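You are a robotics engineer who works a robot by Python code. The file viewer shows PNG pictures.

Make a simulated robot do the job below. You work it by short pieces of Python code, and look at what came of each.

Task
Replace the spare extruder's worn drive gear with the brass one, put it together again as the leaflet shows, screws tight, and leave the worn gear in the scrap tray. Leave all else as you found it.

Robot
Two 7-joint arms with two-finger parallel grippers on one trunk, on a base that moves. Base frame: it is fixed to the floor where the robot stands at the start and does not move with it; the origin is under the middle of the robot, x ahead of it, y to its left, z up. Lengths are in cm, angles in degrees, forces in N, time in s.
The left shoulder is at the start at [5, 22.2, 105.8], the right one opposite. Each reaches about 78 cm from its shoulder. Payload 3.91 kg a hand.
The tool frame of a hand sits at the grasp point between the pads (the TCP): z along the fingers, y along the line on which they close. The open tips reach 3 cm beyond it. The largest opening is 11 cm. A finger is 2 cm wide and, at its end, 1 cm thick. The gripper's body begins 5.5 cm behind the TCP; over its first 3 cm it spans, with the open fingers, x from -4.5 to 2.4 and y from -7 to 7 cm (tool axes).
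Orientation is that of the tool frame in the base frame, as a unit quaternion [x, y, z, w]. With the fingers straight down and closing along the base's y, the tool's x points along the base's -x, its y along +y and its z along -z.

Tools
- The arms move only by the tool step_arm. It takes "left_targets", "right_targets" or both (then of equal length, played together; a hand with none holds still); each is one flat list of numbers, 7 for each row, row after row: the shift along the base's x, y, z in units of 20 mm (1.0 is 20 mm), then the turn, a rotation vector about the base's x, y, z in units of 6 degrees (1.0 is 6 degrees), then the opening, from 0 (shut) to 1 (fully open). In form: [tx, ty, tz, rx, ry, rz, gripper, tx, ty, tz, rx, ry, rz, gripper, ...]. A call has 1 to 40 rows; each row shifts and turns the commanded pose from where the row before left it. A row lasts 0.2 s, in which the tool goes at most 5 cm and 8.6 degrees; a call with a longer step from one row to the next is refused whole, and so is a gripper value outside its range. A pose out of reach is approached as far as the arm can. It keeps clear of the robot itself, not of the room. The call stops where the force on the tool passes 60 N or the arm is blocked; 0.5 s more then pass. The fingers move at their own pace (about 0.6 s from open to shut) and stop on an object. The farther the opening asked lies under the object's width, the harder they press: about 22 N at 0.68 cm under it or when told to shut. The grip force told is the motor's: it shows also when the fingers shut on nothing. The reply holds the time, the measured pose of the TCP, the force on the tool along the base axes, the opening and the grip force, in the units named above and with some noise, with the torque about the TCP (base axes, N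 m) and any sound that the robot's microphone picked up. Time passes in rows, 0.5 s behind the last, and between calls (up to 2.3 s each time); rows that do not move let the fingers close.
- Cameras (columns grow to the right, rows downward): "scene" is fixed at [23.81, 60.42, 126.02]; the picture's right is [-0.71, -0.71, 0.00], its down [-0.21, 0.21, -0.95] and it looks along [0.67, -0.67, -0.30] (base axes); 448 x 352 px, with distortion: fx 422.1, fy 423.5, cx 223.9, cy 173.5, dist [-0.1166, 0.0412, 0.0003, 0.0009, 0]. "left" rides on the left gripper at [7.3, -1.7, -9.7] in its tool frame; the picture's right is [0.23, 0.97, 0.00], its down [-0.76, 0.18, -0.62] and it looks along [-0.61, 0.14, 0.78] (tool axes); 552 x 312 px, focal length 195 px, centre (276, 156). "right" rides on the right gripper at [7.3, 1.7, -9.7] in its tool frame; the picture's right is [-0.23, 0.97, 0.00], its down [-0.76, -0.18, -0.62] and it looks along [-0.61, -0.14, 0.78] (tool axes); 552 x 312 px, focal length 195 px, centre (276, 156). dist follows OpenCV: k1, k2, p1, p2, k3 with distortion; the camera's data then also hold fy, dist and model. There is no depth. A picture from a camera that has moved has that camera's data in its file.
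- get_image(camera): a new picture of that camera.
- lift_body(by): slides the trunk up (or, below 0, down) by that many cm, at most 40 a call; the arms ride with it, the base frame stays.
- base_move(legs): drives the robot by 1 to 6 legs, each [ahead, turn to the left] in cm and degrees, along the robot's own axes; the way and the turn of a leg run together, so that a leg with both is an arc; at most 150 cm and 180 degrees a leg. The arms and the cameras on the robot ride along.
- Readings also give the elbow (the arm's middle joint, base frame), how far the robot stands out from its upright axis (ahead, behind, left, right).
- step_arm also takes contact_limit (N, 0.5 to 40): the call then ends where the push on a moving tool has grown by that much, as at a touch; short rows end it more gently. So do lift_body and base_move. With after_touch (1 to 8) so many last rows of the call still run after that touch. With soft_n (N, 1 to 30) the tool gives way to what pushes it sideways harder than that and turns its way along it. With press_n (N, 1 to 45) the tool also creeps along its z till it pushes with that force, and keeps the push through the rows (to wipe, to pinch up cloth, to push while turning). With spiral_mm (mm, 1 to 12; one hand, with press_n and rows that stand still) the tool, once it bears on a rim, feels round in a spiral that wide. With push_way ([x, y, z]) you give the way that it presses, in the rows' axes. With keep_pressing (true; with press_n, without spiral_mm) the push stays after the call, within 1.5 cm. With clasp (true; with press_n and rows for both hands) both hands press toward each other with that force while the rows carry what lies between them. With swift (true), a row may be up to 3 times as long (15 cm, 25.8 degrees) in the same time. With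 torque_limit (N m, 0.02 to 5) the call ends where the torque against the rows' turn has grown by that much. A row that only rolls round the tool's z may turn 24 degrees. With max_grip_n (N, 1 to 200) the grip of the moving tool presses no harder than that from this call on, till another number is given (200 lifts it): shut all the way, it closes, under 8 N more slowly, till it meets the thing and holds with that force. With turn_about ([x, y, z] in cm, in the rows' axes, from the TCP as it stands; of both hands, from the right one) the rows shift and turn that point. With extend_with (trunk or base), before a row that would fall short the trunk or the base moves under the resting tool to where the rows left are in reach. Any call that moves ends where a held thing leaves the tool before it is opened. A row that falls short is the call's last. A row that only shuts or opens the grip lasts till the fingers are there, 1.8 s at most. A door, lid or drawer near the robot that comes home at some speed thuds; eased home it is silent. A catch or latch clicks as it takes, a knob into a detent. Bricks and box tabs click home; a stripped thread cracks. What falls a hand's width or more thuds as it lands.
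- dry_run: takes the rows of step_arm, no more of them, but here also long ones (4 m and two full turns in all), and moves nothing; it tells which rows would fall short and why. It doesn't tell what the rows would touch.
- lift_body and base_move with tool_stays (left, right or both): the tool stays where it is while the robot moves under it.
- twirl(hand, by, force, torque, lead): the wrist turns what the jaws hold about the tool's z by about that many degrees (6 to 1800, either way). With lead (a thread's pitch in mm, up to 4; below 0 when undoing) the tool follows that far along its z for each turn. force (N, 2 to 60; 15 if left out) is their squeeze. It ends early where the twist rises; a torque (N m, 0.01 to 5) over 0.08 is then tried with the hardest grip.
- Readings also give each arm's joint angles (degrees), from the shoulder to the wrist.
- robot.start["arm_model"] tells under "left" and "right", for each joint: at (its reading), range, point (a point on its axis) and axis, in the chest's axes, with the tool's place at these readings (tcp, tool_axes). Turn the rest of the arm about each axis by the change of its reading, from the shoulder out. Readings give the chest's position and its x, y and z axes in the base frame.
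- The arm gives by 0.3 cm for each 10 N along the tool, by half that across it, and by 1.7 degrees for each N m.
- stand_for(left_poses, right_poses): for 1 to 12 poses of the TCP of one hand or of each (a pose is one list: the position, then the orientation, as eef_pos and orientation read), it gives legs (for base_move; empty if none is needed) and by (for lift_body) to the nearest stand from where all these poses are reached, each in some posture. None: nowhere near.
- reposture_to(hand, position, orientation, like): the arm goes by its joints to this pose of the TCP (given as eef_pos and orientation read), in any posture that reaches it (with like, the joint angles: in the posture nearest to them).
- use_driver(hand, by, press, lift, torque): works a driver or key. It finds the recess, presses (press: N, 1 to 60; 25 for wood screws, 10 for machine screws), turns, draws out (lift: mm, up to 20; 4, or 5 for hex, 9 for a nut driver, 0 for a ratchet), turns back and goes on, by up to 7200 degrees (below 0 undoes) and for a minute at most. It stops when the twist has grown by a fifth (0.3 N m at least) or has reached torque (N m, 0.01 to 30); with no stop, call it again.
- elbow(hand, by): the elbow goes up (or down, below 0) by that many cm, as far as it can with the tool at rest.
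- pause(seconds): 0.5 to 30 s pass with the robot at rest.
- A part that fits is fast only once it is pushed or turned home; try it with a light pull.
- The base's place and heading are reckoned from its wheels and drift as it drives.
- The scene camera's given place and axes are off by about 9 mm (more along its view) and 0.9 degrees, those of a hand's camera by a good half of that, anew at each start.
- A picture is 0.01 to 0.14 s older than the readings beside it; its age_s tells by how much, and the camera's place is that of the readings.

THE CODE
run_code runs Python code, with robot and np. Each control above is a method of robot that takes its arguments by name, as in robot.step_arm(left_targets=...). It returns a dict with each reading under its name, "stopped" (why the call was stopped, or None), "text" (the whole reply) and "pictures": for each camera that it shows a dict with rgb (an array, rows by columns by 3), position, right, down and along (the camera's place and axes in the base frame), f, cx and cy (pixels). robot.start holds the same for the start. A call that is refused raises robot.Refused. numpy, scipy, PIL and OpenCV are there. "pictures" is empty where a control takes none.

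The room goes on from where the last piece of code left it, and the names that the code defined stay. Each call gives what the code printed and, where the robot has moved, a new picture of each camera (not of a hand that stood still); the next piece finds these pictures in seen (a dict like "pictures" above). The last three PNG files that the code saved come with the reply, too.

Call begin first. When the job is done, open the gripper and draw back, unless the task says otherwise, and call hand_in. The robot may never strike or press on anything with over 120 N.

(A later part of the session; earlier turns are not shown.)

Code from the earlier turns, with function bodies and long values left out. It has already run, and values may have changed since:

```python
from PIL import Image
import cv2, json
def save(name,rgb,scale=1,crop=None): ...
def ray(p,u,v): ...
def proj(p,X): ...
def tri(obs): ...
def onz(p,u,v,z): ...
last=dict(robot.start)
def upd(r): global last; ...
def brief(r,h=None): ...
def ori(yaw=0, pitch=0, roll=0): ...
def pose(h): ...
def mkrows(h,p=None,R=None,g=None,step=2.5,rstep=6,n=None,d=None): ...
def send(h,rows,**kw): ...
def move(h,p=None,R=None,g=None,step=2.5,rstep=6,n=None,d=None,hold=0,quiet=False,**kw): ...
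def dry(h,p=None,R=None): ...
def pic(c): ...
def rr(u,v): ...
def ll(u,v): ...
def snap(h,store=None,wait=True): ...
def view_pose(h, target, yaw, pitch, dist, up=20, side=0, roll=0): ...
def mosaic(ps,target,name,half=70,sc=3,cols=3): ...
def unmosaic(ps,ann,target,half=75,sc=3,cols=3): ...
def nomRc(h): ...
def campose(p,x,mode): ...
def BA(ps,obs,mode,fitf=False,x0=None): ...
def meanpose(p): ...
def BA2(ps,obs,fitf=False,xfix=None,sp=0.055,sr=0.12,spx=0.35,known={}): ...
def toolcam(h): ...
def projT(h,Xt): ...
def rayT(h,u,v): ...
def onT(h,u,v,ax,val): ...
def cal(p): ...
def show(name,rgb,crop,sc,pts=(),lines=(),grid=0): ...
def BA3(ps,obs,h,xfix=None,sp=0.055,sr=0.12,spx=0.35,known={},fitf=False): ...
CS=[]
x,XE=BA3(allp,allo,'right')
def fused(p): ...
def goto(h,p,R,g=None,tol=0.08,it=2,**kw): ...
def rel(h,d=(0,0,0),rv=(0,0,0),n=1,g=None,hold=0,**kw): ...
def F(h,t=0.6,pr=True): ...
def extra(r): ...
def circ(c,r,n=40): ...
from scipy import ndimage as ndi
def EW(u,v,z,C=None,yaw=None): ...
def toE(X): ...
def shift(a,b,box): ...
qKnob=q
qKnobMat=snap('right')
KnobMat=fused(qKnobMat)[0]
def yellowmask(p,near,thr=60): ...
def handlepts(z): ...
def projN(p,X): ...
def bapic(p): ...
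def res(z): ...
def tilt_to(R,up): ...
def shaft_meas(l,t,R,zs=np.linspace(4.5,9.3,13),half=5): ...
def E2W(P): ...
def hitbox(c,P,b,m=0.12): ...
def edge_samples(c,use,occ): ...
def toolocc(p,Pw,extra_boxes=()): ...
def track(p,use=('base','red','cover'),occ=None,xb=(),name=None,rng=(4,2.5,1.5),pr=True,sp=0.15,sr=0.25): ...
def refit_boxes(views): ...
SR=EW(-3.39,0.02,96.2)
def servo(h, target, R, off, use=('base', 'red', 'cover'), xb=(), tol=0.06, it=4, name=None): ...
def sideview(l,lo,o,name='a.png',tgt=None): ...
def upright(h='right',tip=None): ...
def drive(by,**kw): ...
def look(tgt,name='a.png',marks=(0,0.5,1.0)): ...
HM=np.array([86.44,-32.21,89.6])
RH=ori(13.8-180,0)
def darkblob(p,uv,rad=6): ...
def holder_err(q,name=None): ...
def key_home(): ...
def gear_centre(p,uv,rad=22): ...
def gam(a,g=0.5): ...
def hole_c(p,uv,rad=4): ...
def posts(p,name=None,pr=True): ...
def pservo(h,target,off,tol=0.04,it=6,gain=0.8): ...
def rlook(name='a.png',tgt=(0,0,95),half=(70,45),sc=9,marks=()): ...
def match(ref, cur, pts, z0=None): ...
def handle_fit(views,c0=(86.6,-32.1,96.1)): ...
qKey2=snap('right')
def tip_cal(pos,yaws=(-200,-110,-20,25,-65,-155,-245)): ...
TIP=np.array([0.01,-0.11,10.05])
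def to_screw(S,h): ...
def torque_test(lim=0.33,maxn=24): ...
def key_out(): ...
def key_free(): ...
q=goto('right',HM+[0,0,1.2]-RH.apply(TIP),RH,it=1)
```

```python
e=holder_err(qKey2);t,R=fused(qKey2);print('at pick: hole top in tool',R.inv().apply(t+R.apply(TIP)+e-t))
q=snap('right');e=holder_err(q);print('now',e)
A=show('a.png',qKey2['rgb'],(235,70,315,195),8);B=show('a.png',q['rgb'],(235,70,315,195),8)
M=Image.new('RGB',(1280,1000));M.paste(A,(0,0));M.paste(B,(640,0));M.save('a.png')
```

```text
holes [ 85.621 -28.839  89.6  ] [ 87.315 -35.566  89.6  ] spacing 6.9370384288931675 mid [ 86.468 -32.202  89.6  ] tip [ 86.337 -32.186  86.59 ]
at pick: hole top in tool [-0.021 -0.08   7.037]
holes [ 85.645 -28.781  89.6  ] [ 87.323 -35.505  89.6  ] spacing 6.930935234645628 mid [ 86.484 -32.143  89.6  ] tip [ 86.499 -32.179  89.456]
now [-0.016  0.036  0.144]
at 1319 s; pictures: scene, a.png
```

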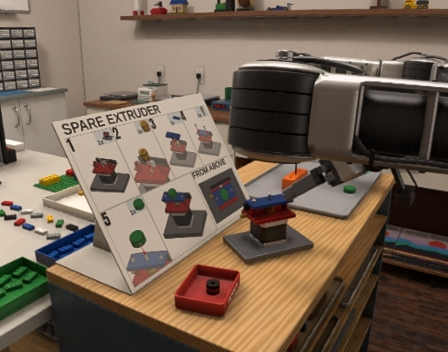

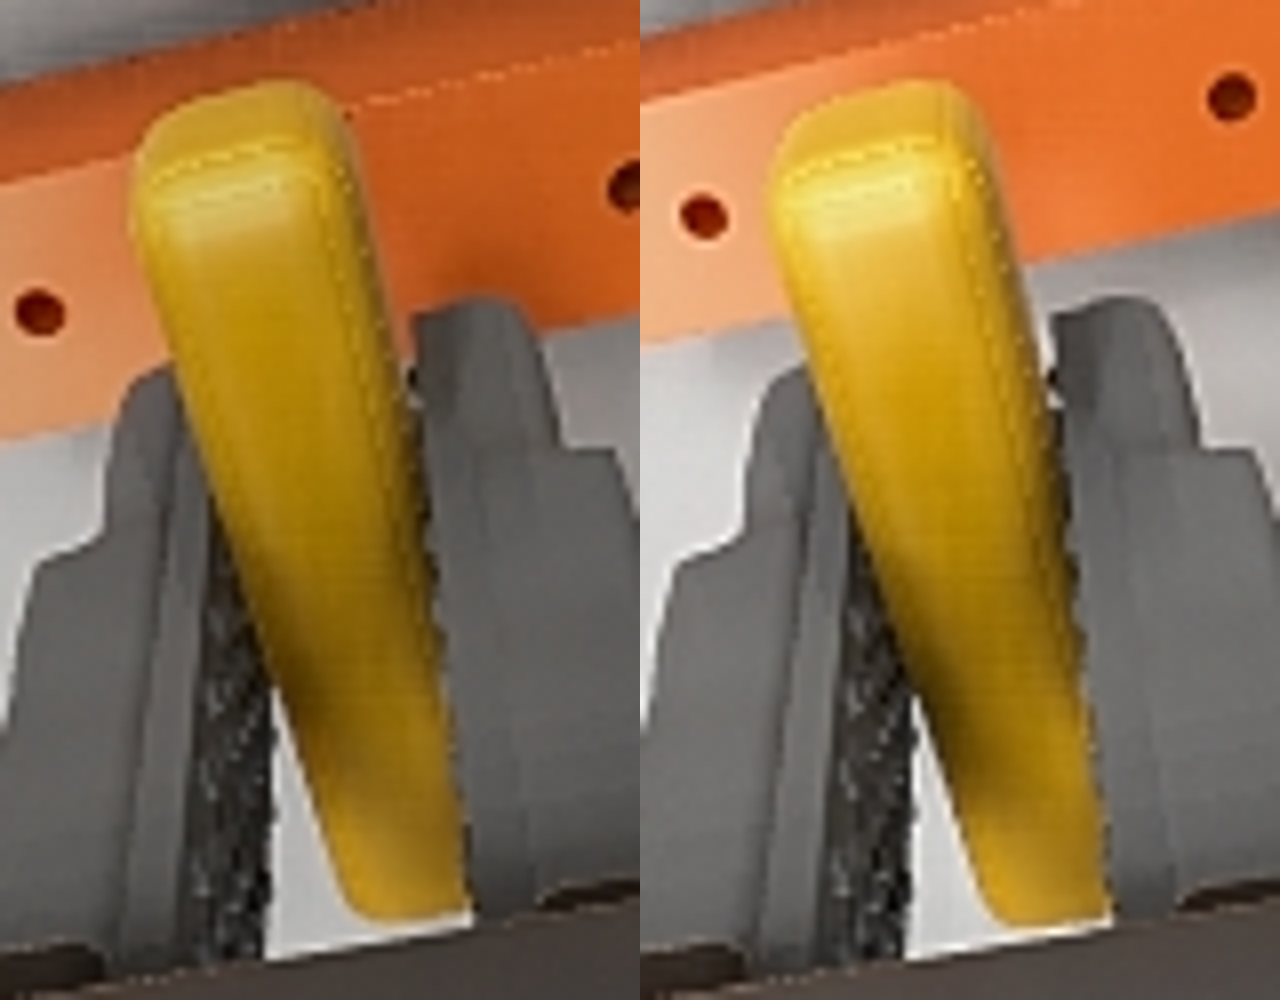

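```python
def peck(offs):
    for off in offs:
        rel('right',(0,0,0.3))
        for i in range(3):
            q=snap('right');qc=cal(q);hs=[darkblob(q,proj(qc,XE[k])) for k in('hL','hR')]
            mid=sum(onz(qc,*h,89.55) for h in hs)/2;t,R=fused(q);e=(mid-(t+R.apply(TIP)))[:2]+off
            if np.linalg.norm(e)<0.04: break
            rel('right',(e[0]*.8,e[1]*.8,0))
        r=rel('right',(0,0,-0.8),n=6,contact_limit=2);print(off,e,r['right_eef_pos'],r['stopped'] is not None)
        if r['right_eef_pos'][2]<99.25: return True
    return False
ok=peck([(0.1,0),(0.0,0.1),(-0.1,0),(0.1,0.1),(0.2,0.03),(0,-0.1),(-0.1,0.1)]);print(ok);F('right')
```

```text
(0.1, 0) [0.028 0.1  ] [86.53, -32.25, 99.17] False
True
right p [86.53, -32.25, 99.17] meanF [ 0.07 -0.36 -0.3 ] M [0.03, 0.01, 0.0] w 1.54 g 21.5
at 1325 s; pictures: scene, right
```

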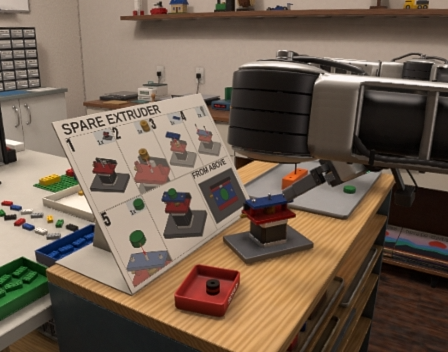

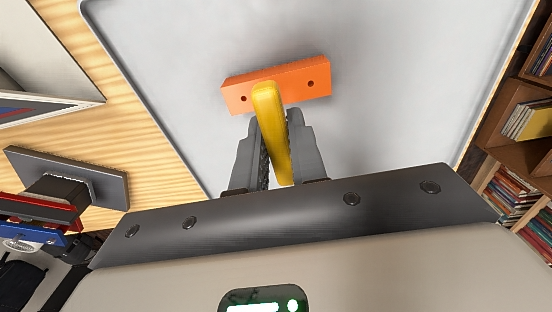

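```python
r=rel('right',(0,0,-3.0),n=20,contact_limit=2.5);brief(r,'right');F('right')
if last['right_eef_pos'][2]<96.9:
    r=rel('right',g=4.6/11,hold=3)
    r=rel('right',(0,0,8),n=6,contact_limit=4);brief(r,'right')
    q=snap('right');show('a.png',q['rgb'],(190,20,360,160),6)
    move('right',[78,-36,106],ori(-95,0),quiet=True,rstep=8)
    move('right',[73,-38,103],ori(-20,0),quiet=True,rstep=8)
    q=goto('right',[73.05,-38.05,93],ori(-20,0),it=1,contact_limit=4)
    qc=cal(q);show('b.png',q['rgb'],(220,50,340,170),8,[proj(qc,[73.0,-38,87.55])],[[proj(qc,w) for w in circ([73.0,-38,87.55],1.56)]]);qK0=q
```

```text
right: p=[86.62, -32.2, 96.71] q=[0.993, 0.122, -0.001, -0.001] F=[-0.3, -0.7, 1.1] M=[-0.04, -0.04, 0.01] w=1.54 g=21.9 J=[85.6, 45.9, -85.1, 50.5, -93.3, 89.4, 6.8] | t 1329.6 | stopped: stopped in row 20 (right hand): the force on the tool changed by as much as was asked; the commanded pose now lies on the row's line, as far along as the tool got
right p [86.62, -32.21, 96.71] meanF [ 0.16 -0.14  0.19] M [-0.02, -0.05, 0.02] w 1.54 g 22.3
right: p=[86.79, -32.19, 104.43] q=[0.993, 0.122, 0.0, -0.001] F=[-0.1, -0.9, 0.3] M=[0.0, -0.02, -0.01] w=4.61 g=0.0 J=[93.9, 44.7, -84.0, 48.4, -93.5, 98.3, 5.8] | t 1334.9 | stopped: None
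right at [ 73.049 -37.985  92.902] err [ 0.001 -0.065  0.098] [-0.154 -0.215 -0.22 ] F [0.21, -0.02, 0.18] J [76.2, 76.5, -84.8, 94.6, -93.7, 82.0, -125.9]
at 1346 s; pictures: scene, right, a.png, b.png
```

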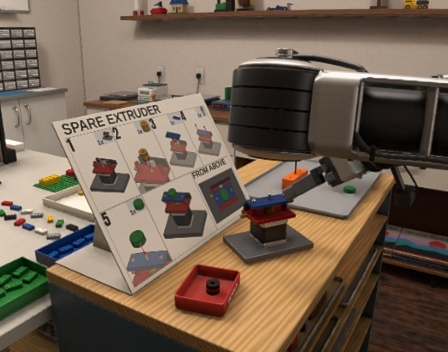

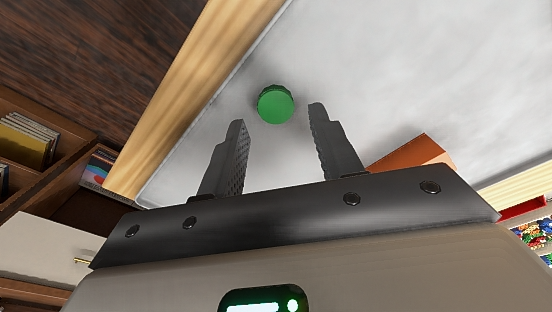

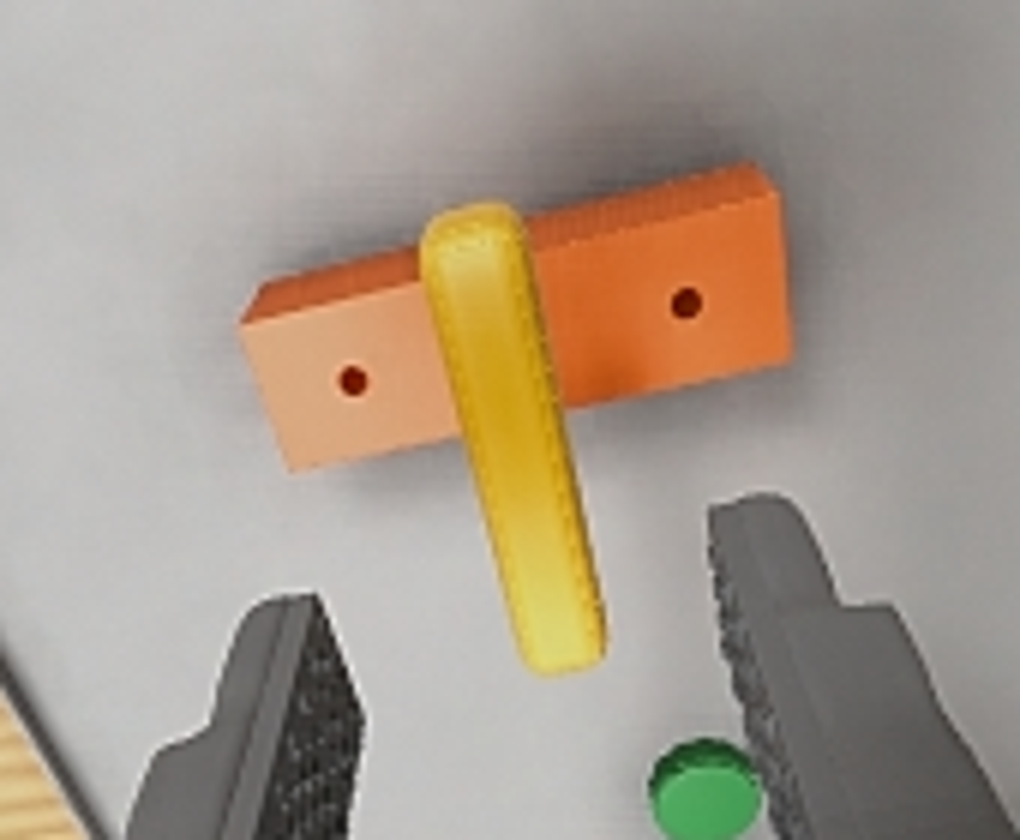

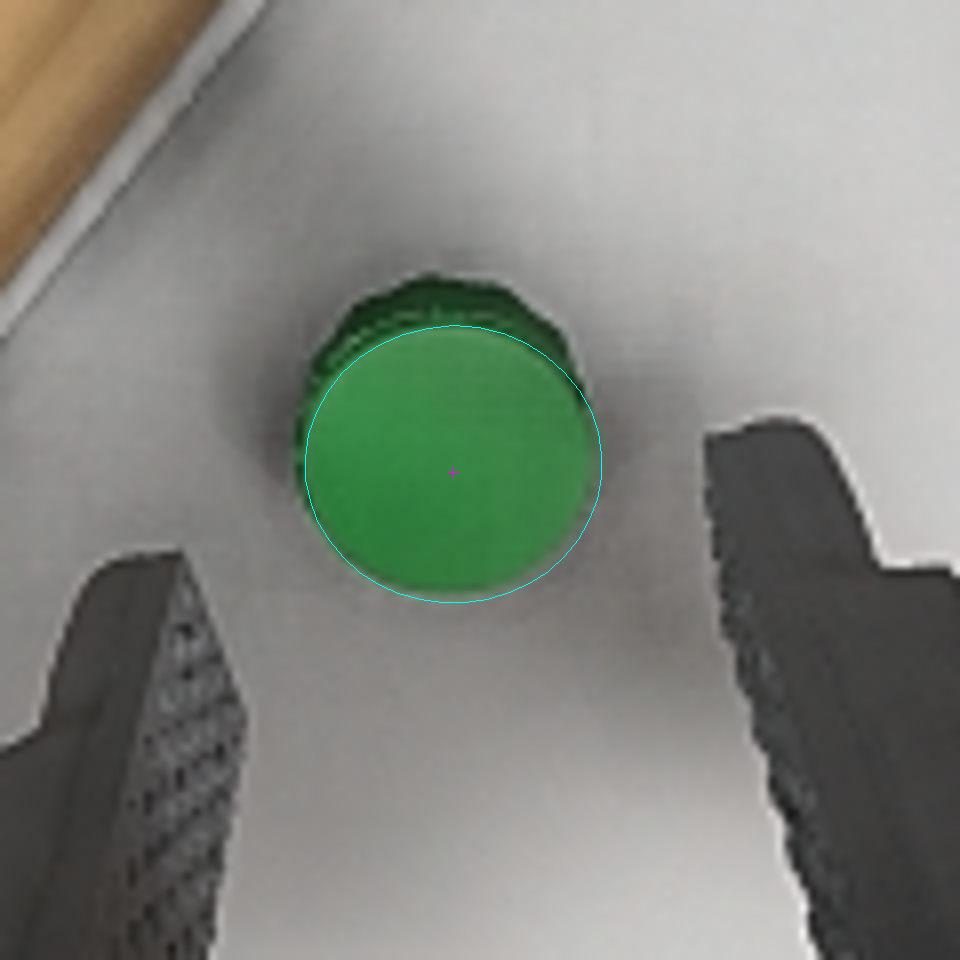

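```python
r=rel('right',(-0.1,-0.07,-3.3),n=8,contact_limit=3);brief(r,'right')
r=rel('right',g=0,hold=5);F('right');qK1=snap('right');print(fused(qK1)[0],KnobMat)
r=rel('right',(0,0,3),n=3);qK2=snap('right')
def green_outline(p):
    im=cv2.resize(p['rgb'][85:165,240:320],None,fx=8,fy=8,interpolation=cv2.INTER_CUBIC).astype(float)
    g=(im[...,1]-(im[...,0]+im[...,2])/2)/(im.mean(2)+10);m=ndi.binary_opening(g>0.3,iterations=6)
    lab,n=ndi.label(m);m=lab==lab[300,300];vv,uu=np.nonzero(m);return np.array([uu.min(),uu.max(),vv.min(),vv.max()])/8+[240,240,85,85]
for p in (qKnob,qKnobMat,qK1,qK2): print(green_outline(p))
A=show('a.png',gam(qKnobMat['rgb'],.7),(245,92,310,157),10);B=show('a.png',gam(qK2['rgb'],.7),(245,92,310,157),10)
M=Image.new('RGB',(1300,650));M.paste(A,(0,0));M.paste(B,(650,0));M.save('a.png')
ok_=track(qKnob,xb=[[-1.6,1.6,-1.6,1.6,1.9,3.2]])
```

```text
right: p=[73.22, -38.05, 89.51] q=[0.172, 0.985, 0.001, -0.002] F=[-0.5, 1.2, 0.1] M=[0.0, -0.01, 0.02] w=4.61 g=0.0 J=[72.3, 74.9, -86.3, 92.4, -95.0, 76.9, -126.1] | t 1348.1 | stopped: None
right p [73.2, -38.05, 89.51] meanF [-0.22  0.   -0.09] M [-0.01, -0.01, 0.0] w 3.07 g 21.8
[ 73.189 -38.018  89.483] [ 73.071 -38.059  89.487]
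[254.25  299.75  100.25  147.375]
[254.625 299.25  100.375 146.   ]
[254.125 298.875  99.75  145.875]
[253.625 298.875  99.5   145.75 ]
track n 153 med 0.22 tcp [69.611  0.19  99.073] d [-0.075 -0.062 -0.041] rot [-0.047 -0.177 -0.217]
at 1353 s; pictures: scene, right, a.png
```

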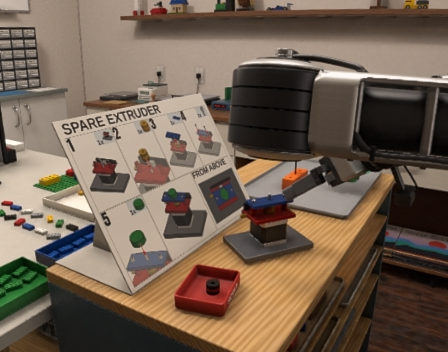

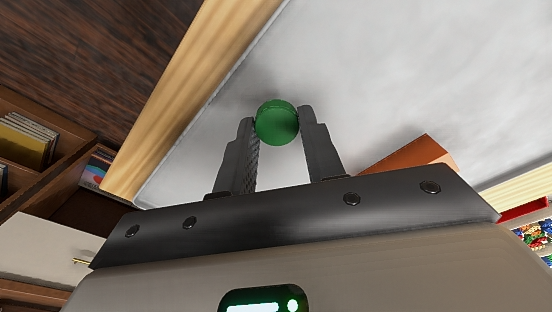

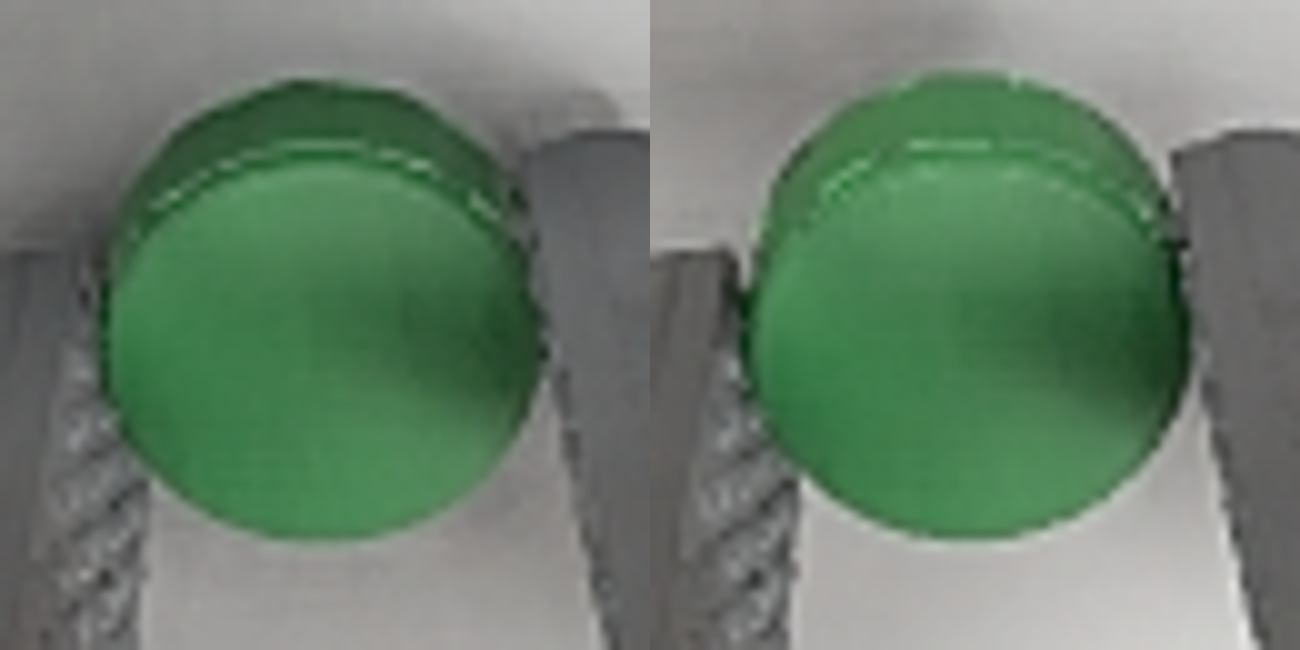

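```python
rel('left',(-2,0,-0.5),n=2)
rel('right',(0,0,12),n=5)
RKn=ori(-60,0);KB_=[[-1.6,1.6,-1.6,1.6,1.9,3.2]]
move('right',[69.6,0.2,104],RKn,quiet=True)
move('right',[69.6,0.2,101.2],RKn,quiet=True,contact_limit=3)
q,o=servo('right',[69.62,0.17,100.7],RKn,np.zeros(3),xb=KB_,tol=0.05,it=5,name='b.png')
uu,vv=np.meshgrid(np.arange(2.2,4.6,.07),np.arange(-2.0,1.0,.07));PT2=E2W(np.c_[uu.ravel(),vv.ravel(),np.full(uu.size,95.6)])
print(match(qKnob,q,PT2))
def llook(name='a.png'):
    l=snap('left');lo=track(l,pr=False);u,v=np.round(proj(lo,EW(0,0,96))).astype(int)
    im=show(name,gam(l['rgb'],.7),(u-55,v-42,u+55,v+38),11);im.rotate(180).save(name);return l
l=llook()
```

```text
servo 0 err [ 0.161 -0.054 -0.426] rot [-0.205 -0.101  0.44 ] vs readings [-0.086 -0.029 -0.01 ]
 servo 1 err [ 0.026 -0.049 -0.12 ] rot [-0.202 -0.054  0.462] vs readings [-0.037 -0.06  -0.025]
 servo 2 err [ 0.01   0.116 -0.107] rot [-0.268 -0.114  0.425] vs readings [-0.105  0.004  0.012]
 servo 3 err [ 0.052 -0.066  0.004] rot [ 0.074  0.281 -0.072] vs readings [-0.01   0.003 -0.037]
 servo 4 err [-0.078  0.032  0.009] rot [ 0.199  0.215 -0.027] vs readings [-0.05  -0.081  0.052]
 servo 5 err [-0.066  0.041  0.019] rot [ 0.132  0.233 -0.052] vs readings [-0.052 -0.09   0.037]
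(array([ 0.116, -0.074,  1.349]), np.float64(-0.1602208215800629), np.float64(0.5003784131627899))
at 1366 s; pictures: scene, right, left, b.png, a.png
```

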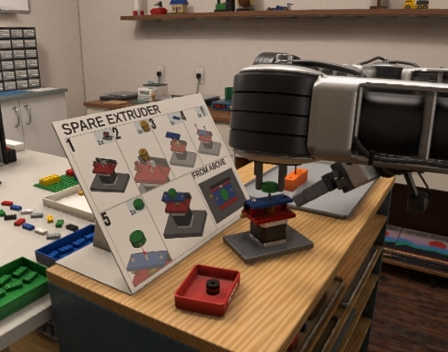

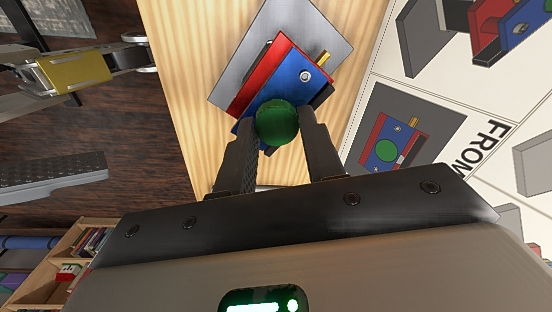

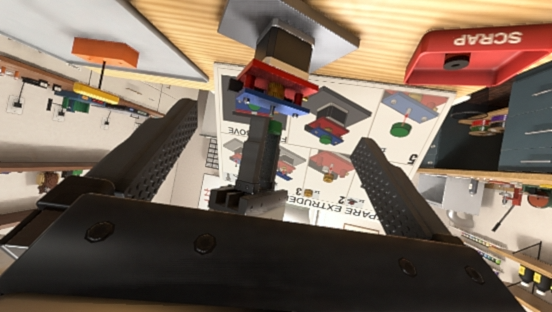

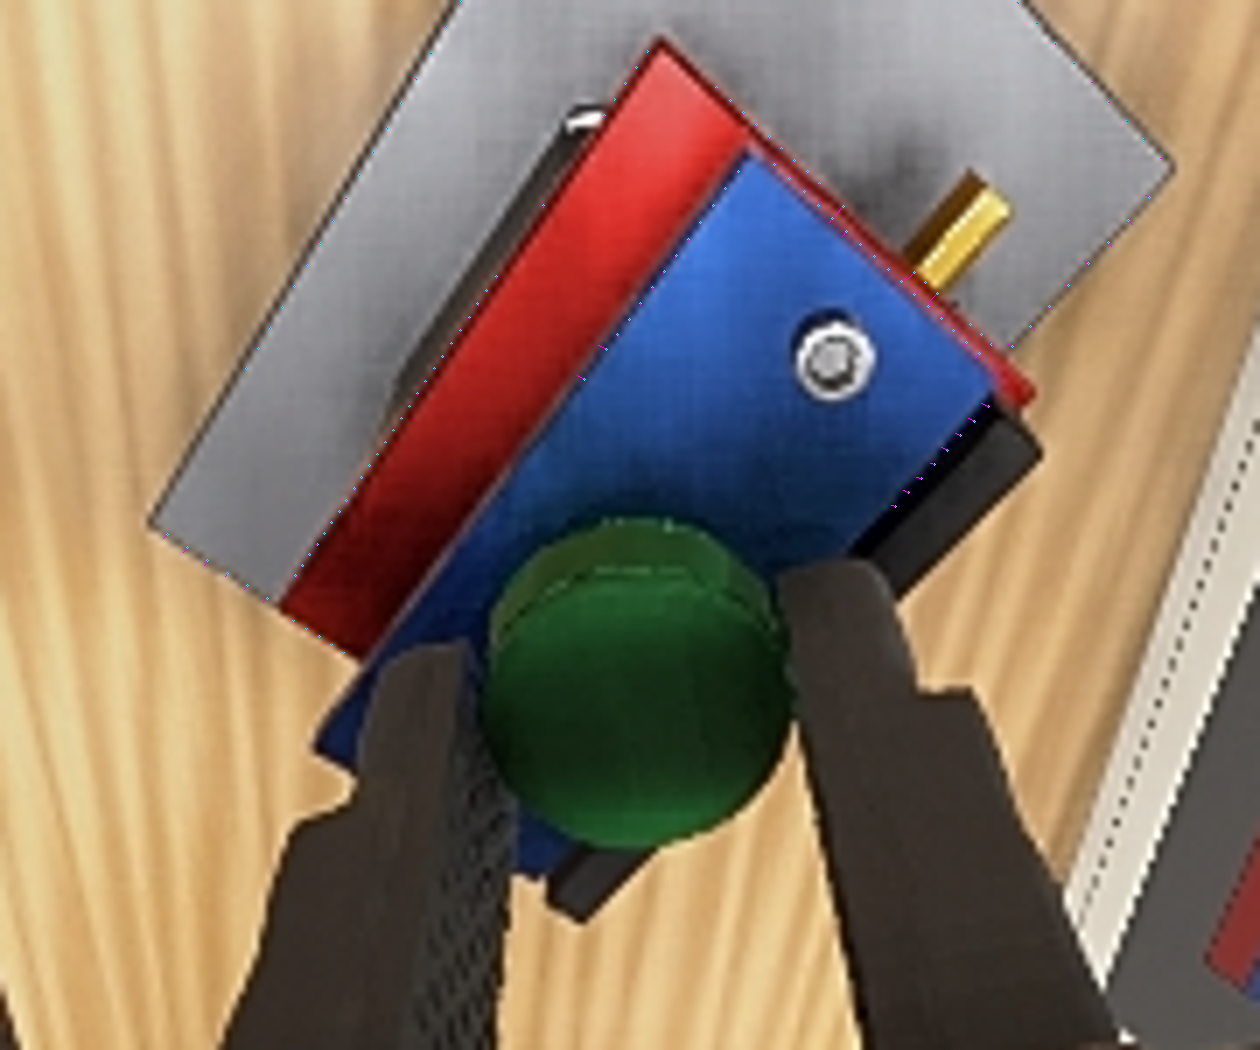

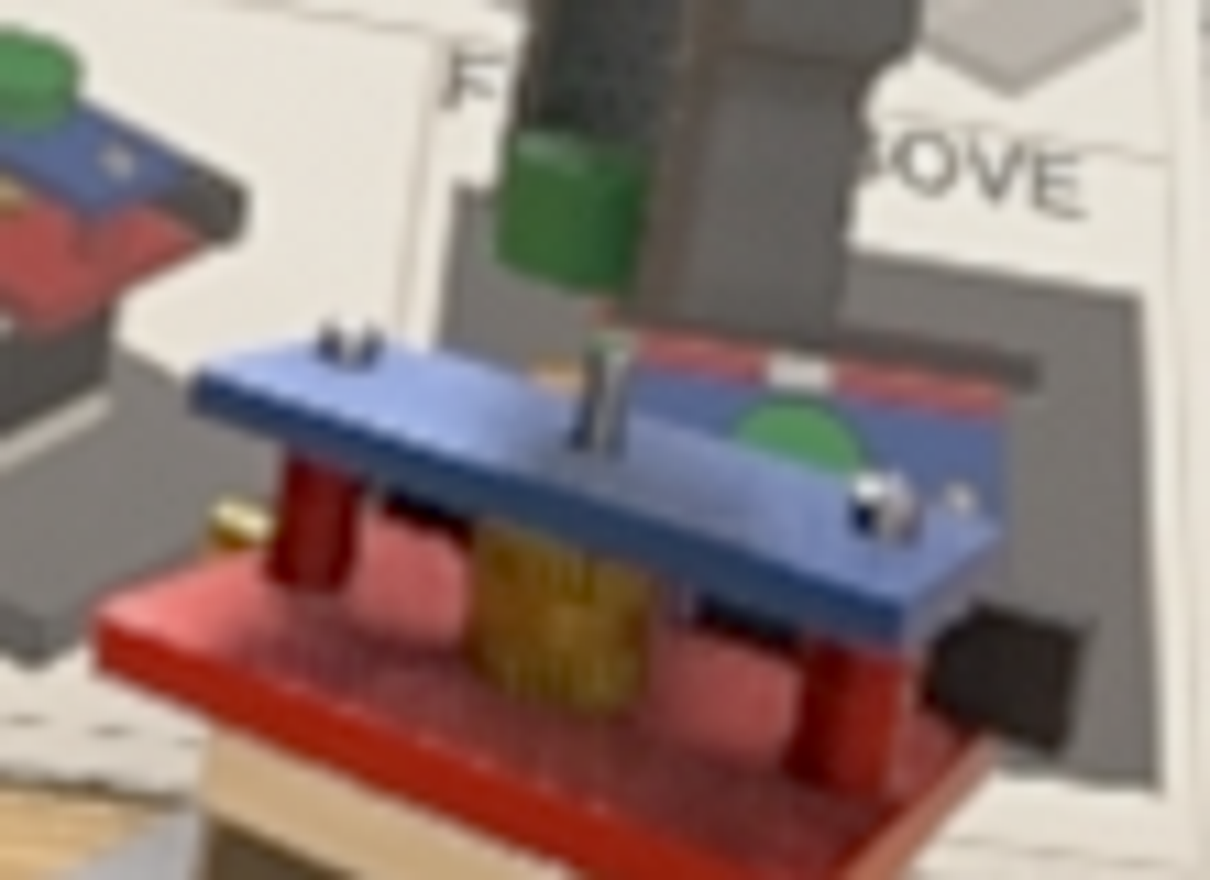

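```python
rel('right',(-0.07,0.04,-0.25))
for i in range(4):
    q=snap('right');d,yw,c=match(qKnob,q,PT2);o=track(q,xb=KB_,pr=False);e2=np.array([69.62,0.17])-o['t'][:2]
    e=(np.array([0.015,-0.025])-d[:2]+e2)/2;print(d,e2,e)
    if np.linalg.norm(e)<0.045: break
    rel('right',(e[0]*.7,e[1]*.7,0))
r=rel('right',(0,0,-1.0),n=8,contact_limit=2);brief(r,'right');extra(r);F('right')
q=snap('right');print(match(qKnob,q,PT2));o=track(q,xb=KB_)
l=llook()
```

```text
[ 0.079 -0.098  1.073] [-0.015  0.057] [-0.04   0.065]
[ 0.081 -0.098  1.064] [-0.011  0.056] [-0.038  0.065]
[ 0.011 -0.008  1.019] [ 0.092 -0.045] [ 0.048 -0.031]
[0.082 0.07  1.025] [-0.006 -0.148] [-0.036 -0.121]
right: p=[69.65, 0.23, 99.95] q=[0.498, 0.867, -0.001, 0.001] F=[0.2, -0.7, 0.3] M=[-0.02, -0.03, -0.02] w=3.07 g=21.8 J=[85.6, 19.4, -81.3, 82.5, -95.3, 96.8, -41.7] | t 1372.0 | stopped: stopped in row 6 (right hand): the force on the tool changed by as much as was asked; the commanded pose now lies on the row's line, as far along as the tool got
  >> right joints allow a turn about the tool's z of: [220.0, -130.0]
  >> stopped in row 6 (right hand): the force on the tool changed by as much as was asked; the commanded pose now lies on the row's line, as far along as the tool got
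right p [69.63, 0.25, 99.96] meanF [ 0.53 -0.68  0.43] M [-0.03, -0.07, -0.02] w 3.07 g 21.9
(array([-0.001,  0.02 ,  0.492]), np.float64(0.16588168527016833), np.float64(0.49293111452898036))
track n 141 med 0.17 tcp [69.518  0.289 99.98 ] d [-0.077  0.03  -0.027] rot [ 0.03  -0.152 -0.265]
at 1374 s; pictures: scene, right, a.png
```

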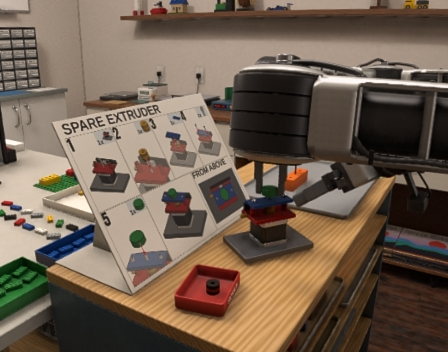

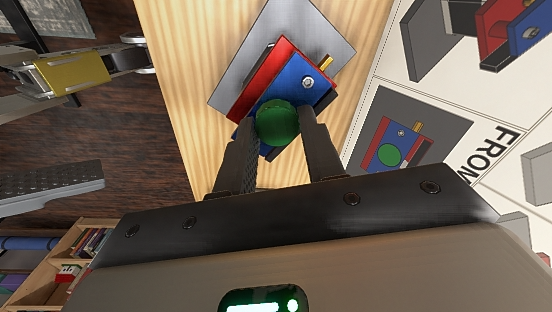

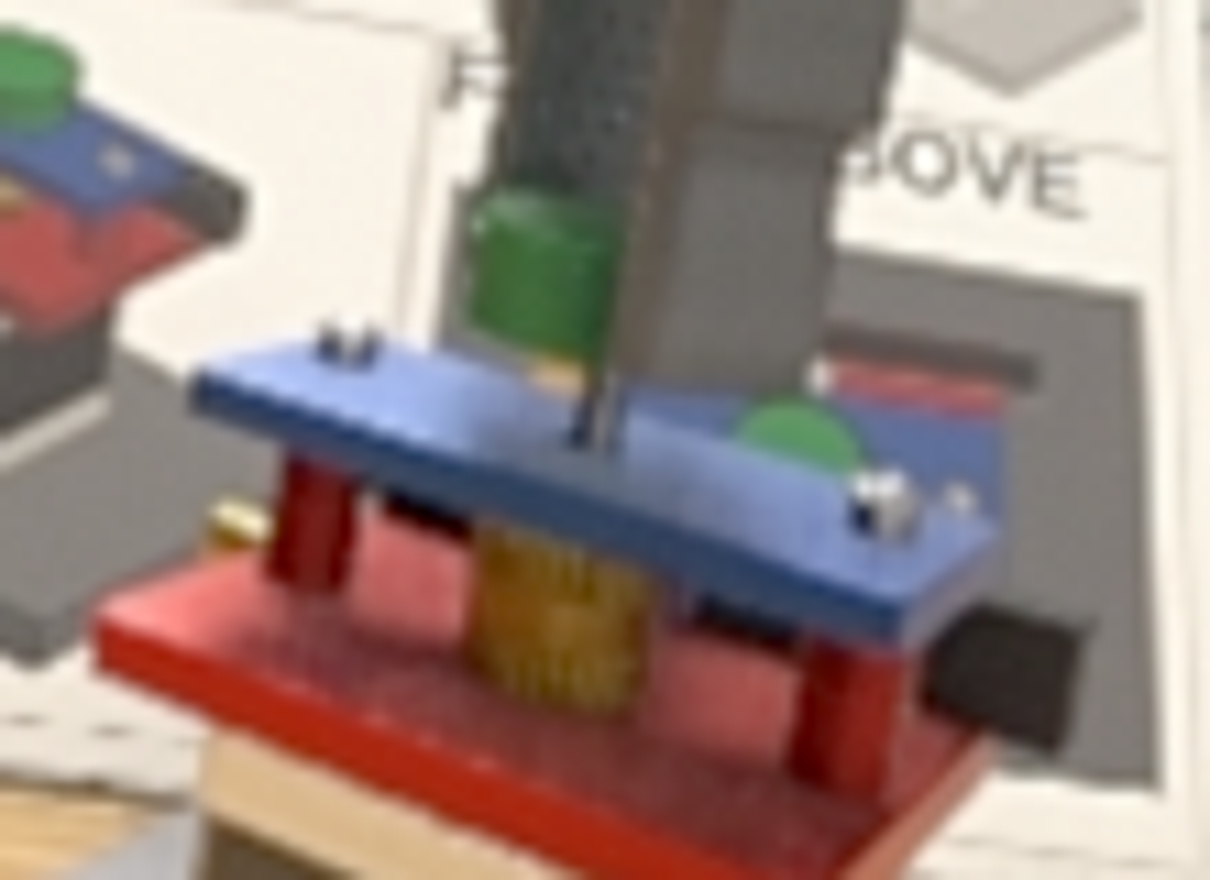

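```python
rel('right',(0.06,-0.07,0.05));F('right')
r=rel('right',(0,0,-0.5),n=5,contact_limit=2.5);brief(r,'right');extra(r);F('right')
q=snap('right');o=track(q,xb=KB_)
```

```text
right p [69.68, 0.2, 99.99] meanF [ 0.22  0.16 -0.02] M [-0.03, 0.01, 0.01] w 3.07 g 21.7
right: p=[69.71, 0.07, 99.87] q=[0.498, 0.867, -0.001, 0.002] F=[1.2, 0.5, 0.0] M=[0.01, 0.02, 0.01] w=3.07 g=22.2 J=[85.5, 19.6, -81.4, 82.6, -95.4, 96.7, -41.8] | t 1376.1 | stopped: stopped in row 4 (right hand): the force on the tool changed by as much as was asked; the commanded pose now lies on the row's line, as far along as the tool got
  >> right joints allow a turn about the tool's z of: [220.0, -130.0]
  >> stopped in row 4 (right hand): the force on the tool changed by as much as was asked; the commanded pose now lies on the row's line, as far along as the tool got
right p [69.71, 0.07, 99.87] meanF [ 0.21 -0.31  0.16] M [-0.02, -0.03, -0.01] w 3.07 g 22.3
track n 138 med 0.18 tcp [69.574  0.138 99.871] d [-0.091  0.021 -0.02 ] rot [ 0.064 -0.144 -0.233]
at 1377 s; pictures: scene
```

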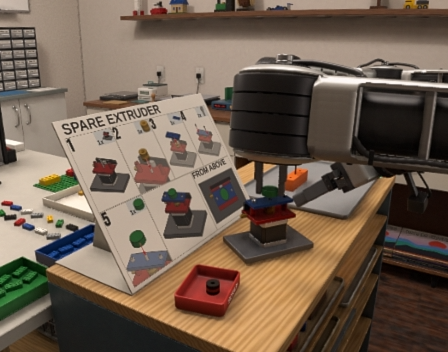

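```python
r=rel('right',hold=5,press_n=3);extra(r);F('right',1.0)
q=snap('right');o=track(q,xb=KB_)
for d in [(0.1,0),(-0.2,0),(0.1,0.1),(0,-0.2),(0,0.1)]:
    r=rel('right',(*d,0));print(d,end=' ');F('right',0.8)
    q=snap('right',wait=False);o=track(q,xb=KB_)
```

```text
>> right joints allow a turn about the tool's z of: [220.0, -130.0]
right p [69.81, 0.15, 99.75] meanF [ 1.99 -1.55  0.67] M [-0.04, -0.08, 0.02] w 3.07 g 22.3
track n 143 med 0.23 tcp [69.607  0.152 99.667] d [-0.128 -0.023 -0.014] rot [ 0.017 -0.048 -0.209]
(0.1, 0) right p [69.65, 0.19, 99.64] meanF [ 0.46 -0.35  0.27] M [-0.01, -0.02, -0.04] w 3.07 g 21.9
track n 143 med 0.19 tcp [69.609  0.133 99.599] d [-0.041 -0.01  -0.007] rot [ 0.017 -0.133 -0.219]
(-0.2, 0) right p [69.62, 0.17, 99.63] meanF [ 2.65 -0.27 -0.48] M [-0.01, -0.08, -0.01] w 3.07 g 21.8
track n 140 med 0.16 tcp [69.572  0.116 99.603] d [-0.051 -0.006  0.006] rot [ 0.016 -0.139 -0.214]
(0.1, 0.1) right p [69.65, 0.21, 99.66] meanF [ 1.7  -2.19 -0.51] M [-0.08, -0.05, -0.01] w 3.07 g 21.9
track n 139 med 0.2 tcp [69.609  0.151 99.575] d [-0.02  -0.008 -0.053] rot [ 0.09  -0.074 -0.165]
(0, -0.2) right p [69.65, 0.14, 99.66] meanF [ 2.07  1.97 -0.04] M [0.07, -0.07, -0.01] w 3.07 g 22.4
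track n 133 med 0.18 tcp [69.6    0.081 99.636] d [-0.005 -0.077 -0.017] rot [ 0.063 -0.176 -0.183]
(0, 0.1) right p [69.76, 0.24, 99.65] meanF [ 2.3  -0.79 -1.05] M [-0.01, -0.07, 0.01] w 3.07 g 22.6
track n 141 med 0.16 tcp [69.605  0.136 99.677] d [-0.093 -0.039 -0.01 ] rot [ 0.051 -0.109 -0.258]
at 1387 s; pictures: scene
```

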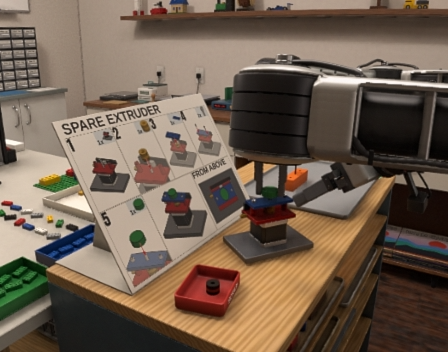

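```python
rel('right',(0.05,-0.015,0));F('right')
r=rel('right',hold=10,press_n=11);brief(r,'right');extra(r);F('right')
q=snap('right');o=track(q,xb=KB_);print(green_outline(q),green_outline(qK2))
l=llook()
```

```text
right p [69.77, 0.24, 99.65] meanF [ 0.63 -0.61 -0.27] M [-0.03, -0.01, 0.02] w 3.07 g 21.7
right: p=[69.82, 0.17, 99.02] q=[0.497, 0.868, -0.001, 0.002] F=[-0.5, -1.6, 11.5] M=[0.01, -0.05, 0.05] w=3.07 g=21.8 J=[84.7, 19.6, -81.9, 82.3, -96.0, 95.8, -42.1] | t 1390.0 | stopped: None
  >> right joints allow a turn about the tool's z of: [220.0, -130.0]
  >> heard: snap
right p [69.82, 0.17, 99.02] meanF [-0.42 -1.4  11.53] M [0.06, 0.0, -0.01] w 3.07 g 21.7
track n 153 med 0.21 tcp [69.611  0.129 98.984] d [-0.108 -0.074  0.003] rot [-0.052 -0.104 -0.197]
[254.125 299.75   99.625 147.375] [253.625 298.875  99.5   145.75 ]
at 1392 s; pictures: scene, right, a.png
```

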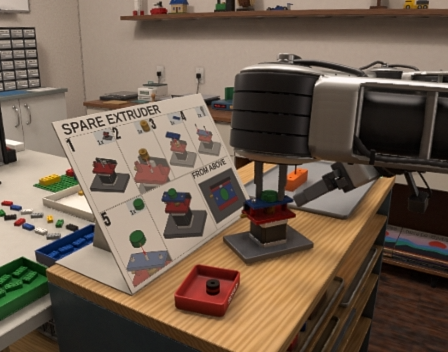

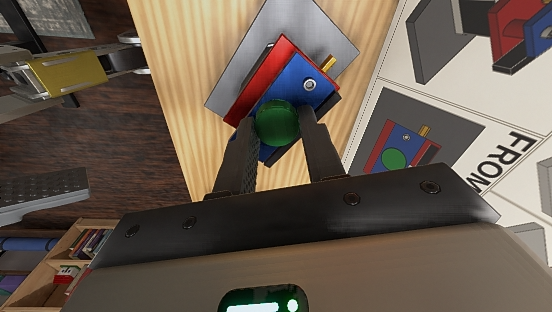

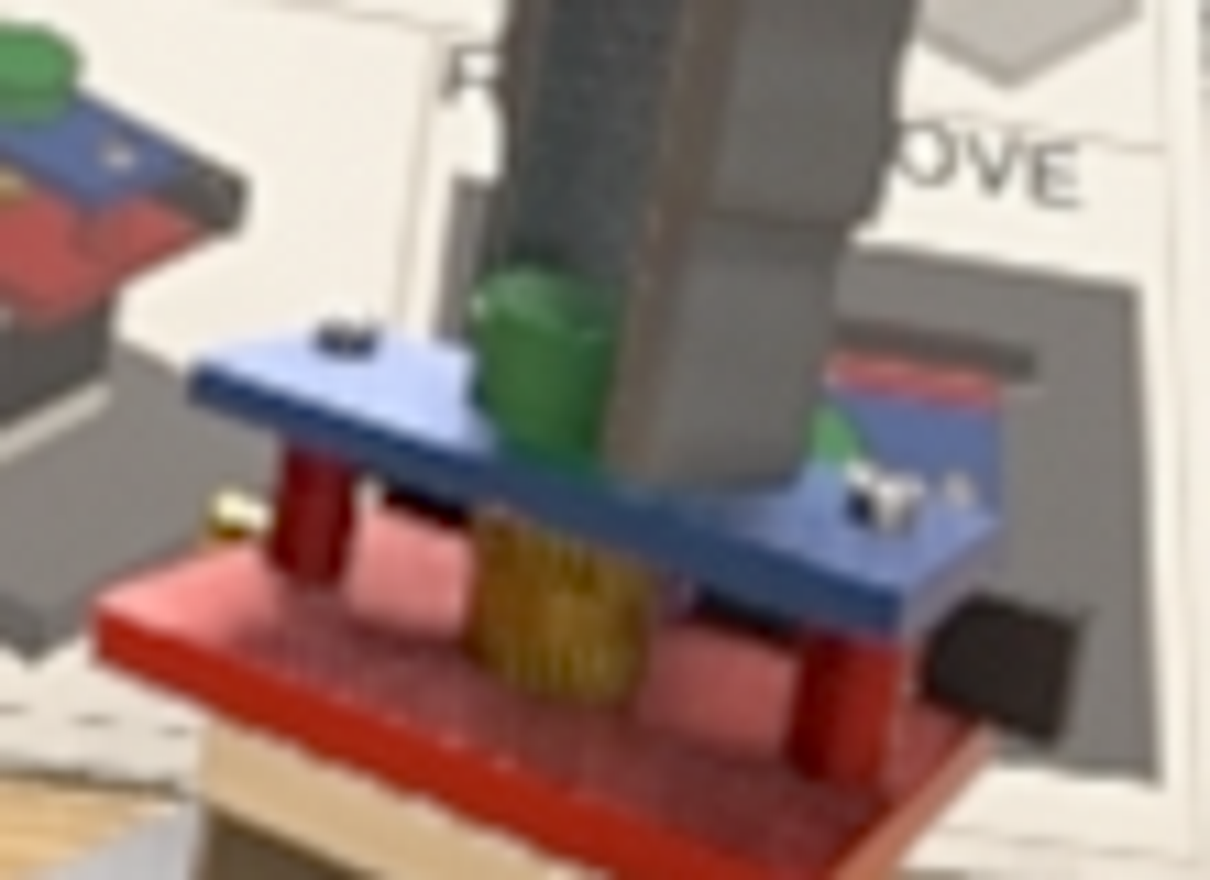

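```python
r=rel('right',(0,0,0.25));extra(r);F('right')
r=rel('right',g=4.6/11,hold=3);extra(r)
r=rel('right',(0,0,6),n=8,contact_limit=3);extra(r);brief(r,'right')
move('left',[52,12,108],ori(5,25),quiet=True)
move('left',[50,28,114],ori(16,0),quiet=True)
move('right',[73,-1,103.5],ori(-22,0),g=1,quiet=True);qt=snap('right');ot=track(qt)
show('c.png',qt['rgb'],(180,0,360,130),6,[proj(ot,XE[k]) for k in('knob','sL','sR')])
move('right',[63,-2,105],ori(-8,30),quiet=True)
r=move('right',[62,0,100],ori(-8,60),quiet=True,contact_limit=6)
r=move('right',[61.8,0,97.8],ori(-8,66),contact_limit=6)
qf=snap('right');T=[]
for p in (CS[1],qf):
    u,v=np.round(proj(track(p,pr=False),[69.5,0.3,94.8])).astype(int)
    T.append(Image.fromarray(gam(p['rgb'],.7)).crop((u-70,v-35,u+70,v+35)).resize((1260,630),Image.BICUBIC).rotate(180))
M=Image.new('RGB',(1260,1260));M.paste(T[0],(0,0));M.paste(T[1],(0,630));M.save('a.png')
```

```text
>> right joints allow a turn about the tool's z of: [220.0, -130.0]
right p [69.84, 0.17, 99.06] meanF [1.63 1.2  4.32] M [0.08, -0.08, 0.05] w 3.07 g 22.0
  >> right joints allow a turn about the tool's z of: [220.0, -130.0]
  >> right joints allow a turn about the tool's z of: [210.0, -130.0]
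right: p=[69.61, 0.29, 104.7] q=[0.497, 0.868, -0.005, 0.002] F=[0.9, 0.2, -0.1] M=[0.0, -0.01, 0.01] w=4.59 g=0.1 J=[90.2, 18.7, -78.9, 81.0, -91.6, 101.7, -42.0] | t 1397.1 | stopped: None
track n 188 med 0.14 tcp [ 73.02   -1.239 103.441] d [ 0.04  -0.091 -0.111] rot [ 0.088 -0.023 -0.193]
right: p=[61.73, -0.1, 97.7] q=[0.06, 0.837, -0.04, 0.542] F=[-0.3, 0.2, -1.4] M=[-0.02, 0.02, -0.01] w=11.01 g=0.0 J=[105.2, -6.6, -126.4, 115.4, -127.2, 106.1, -29.2] | t 1408.7 | stopped: None
at 1409 s; pictures: scene, right, left, c.png, a.png
```

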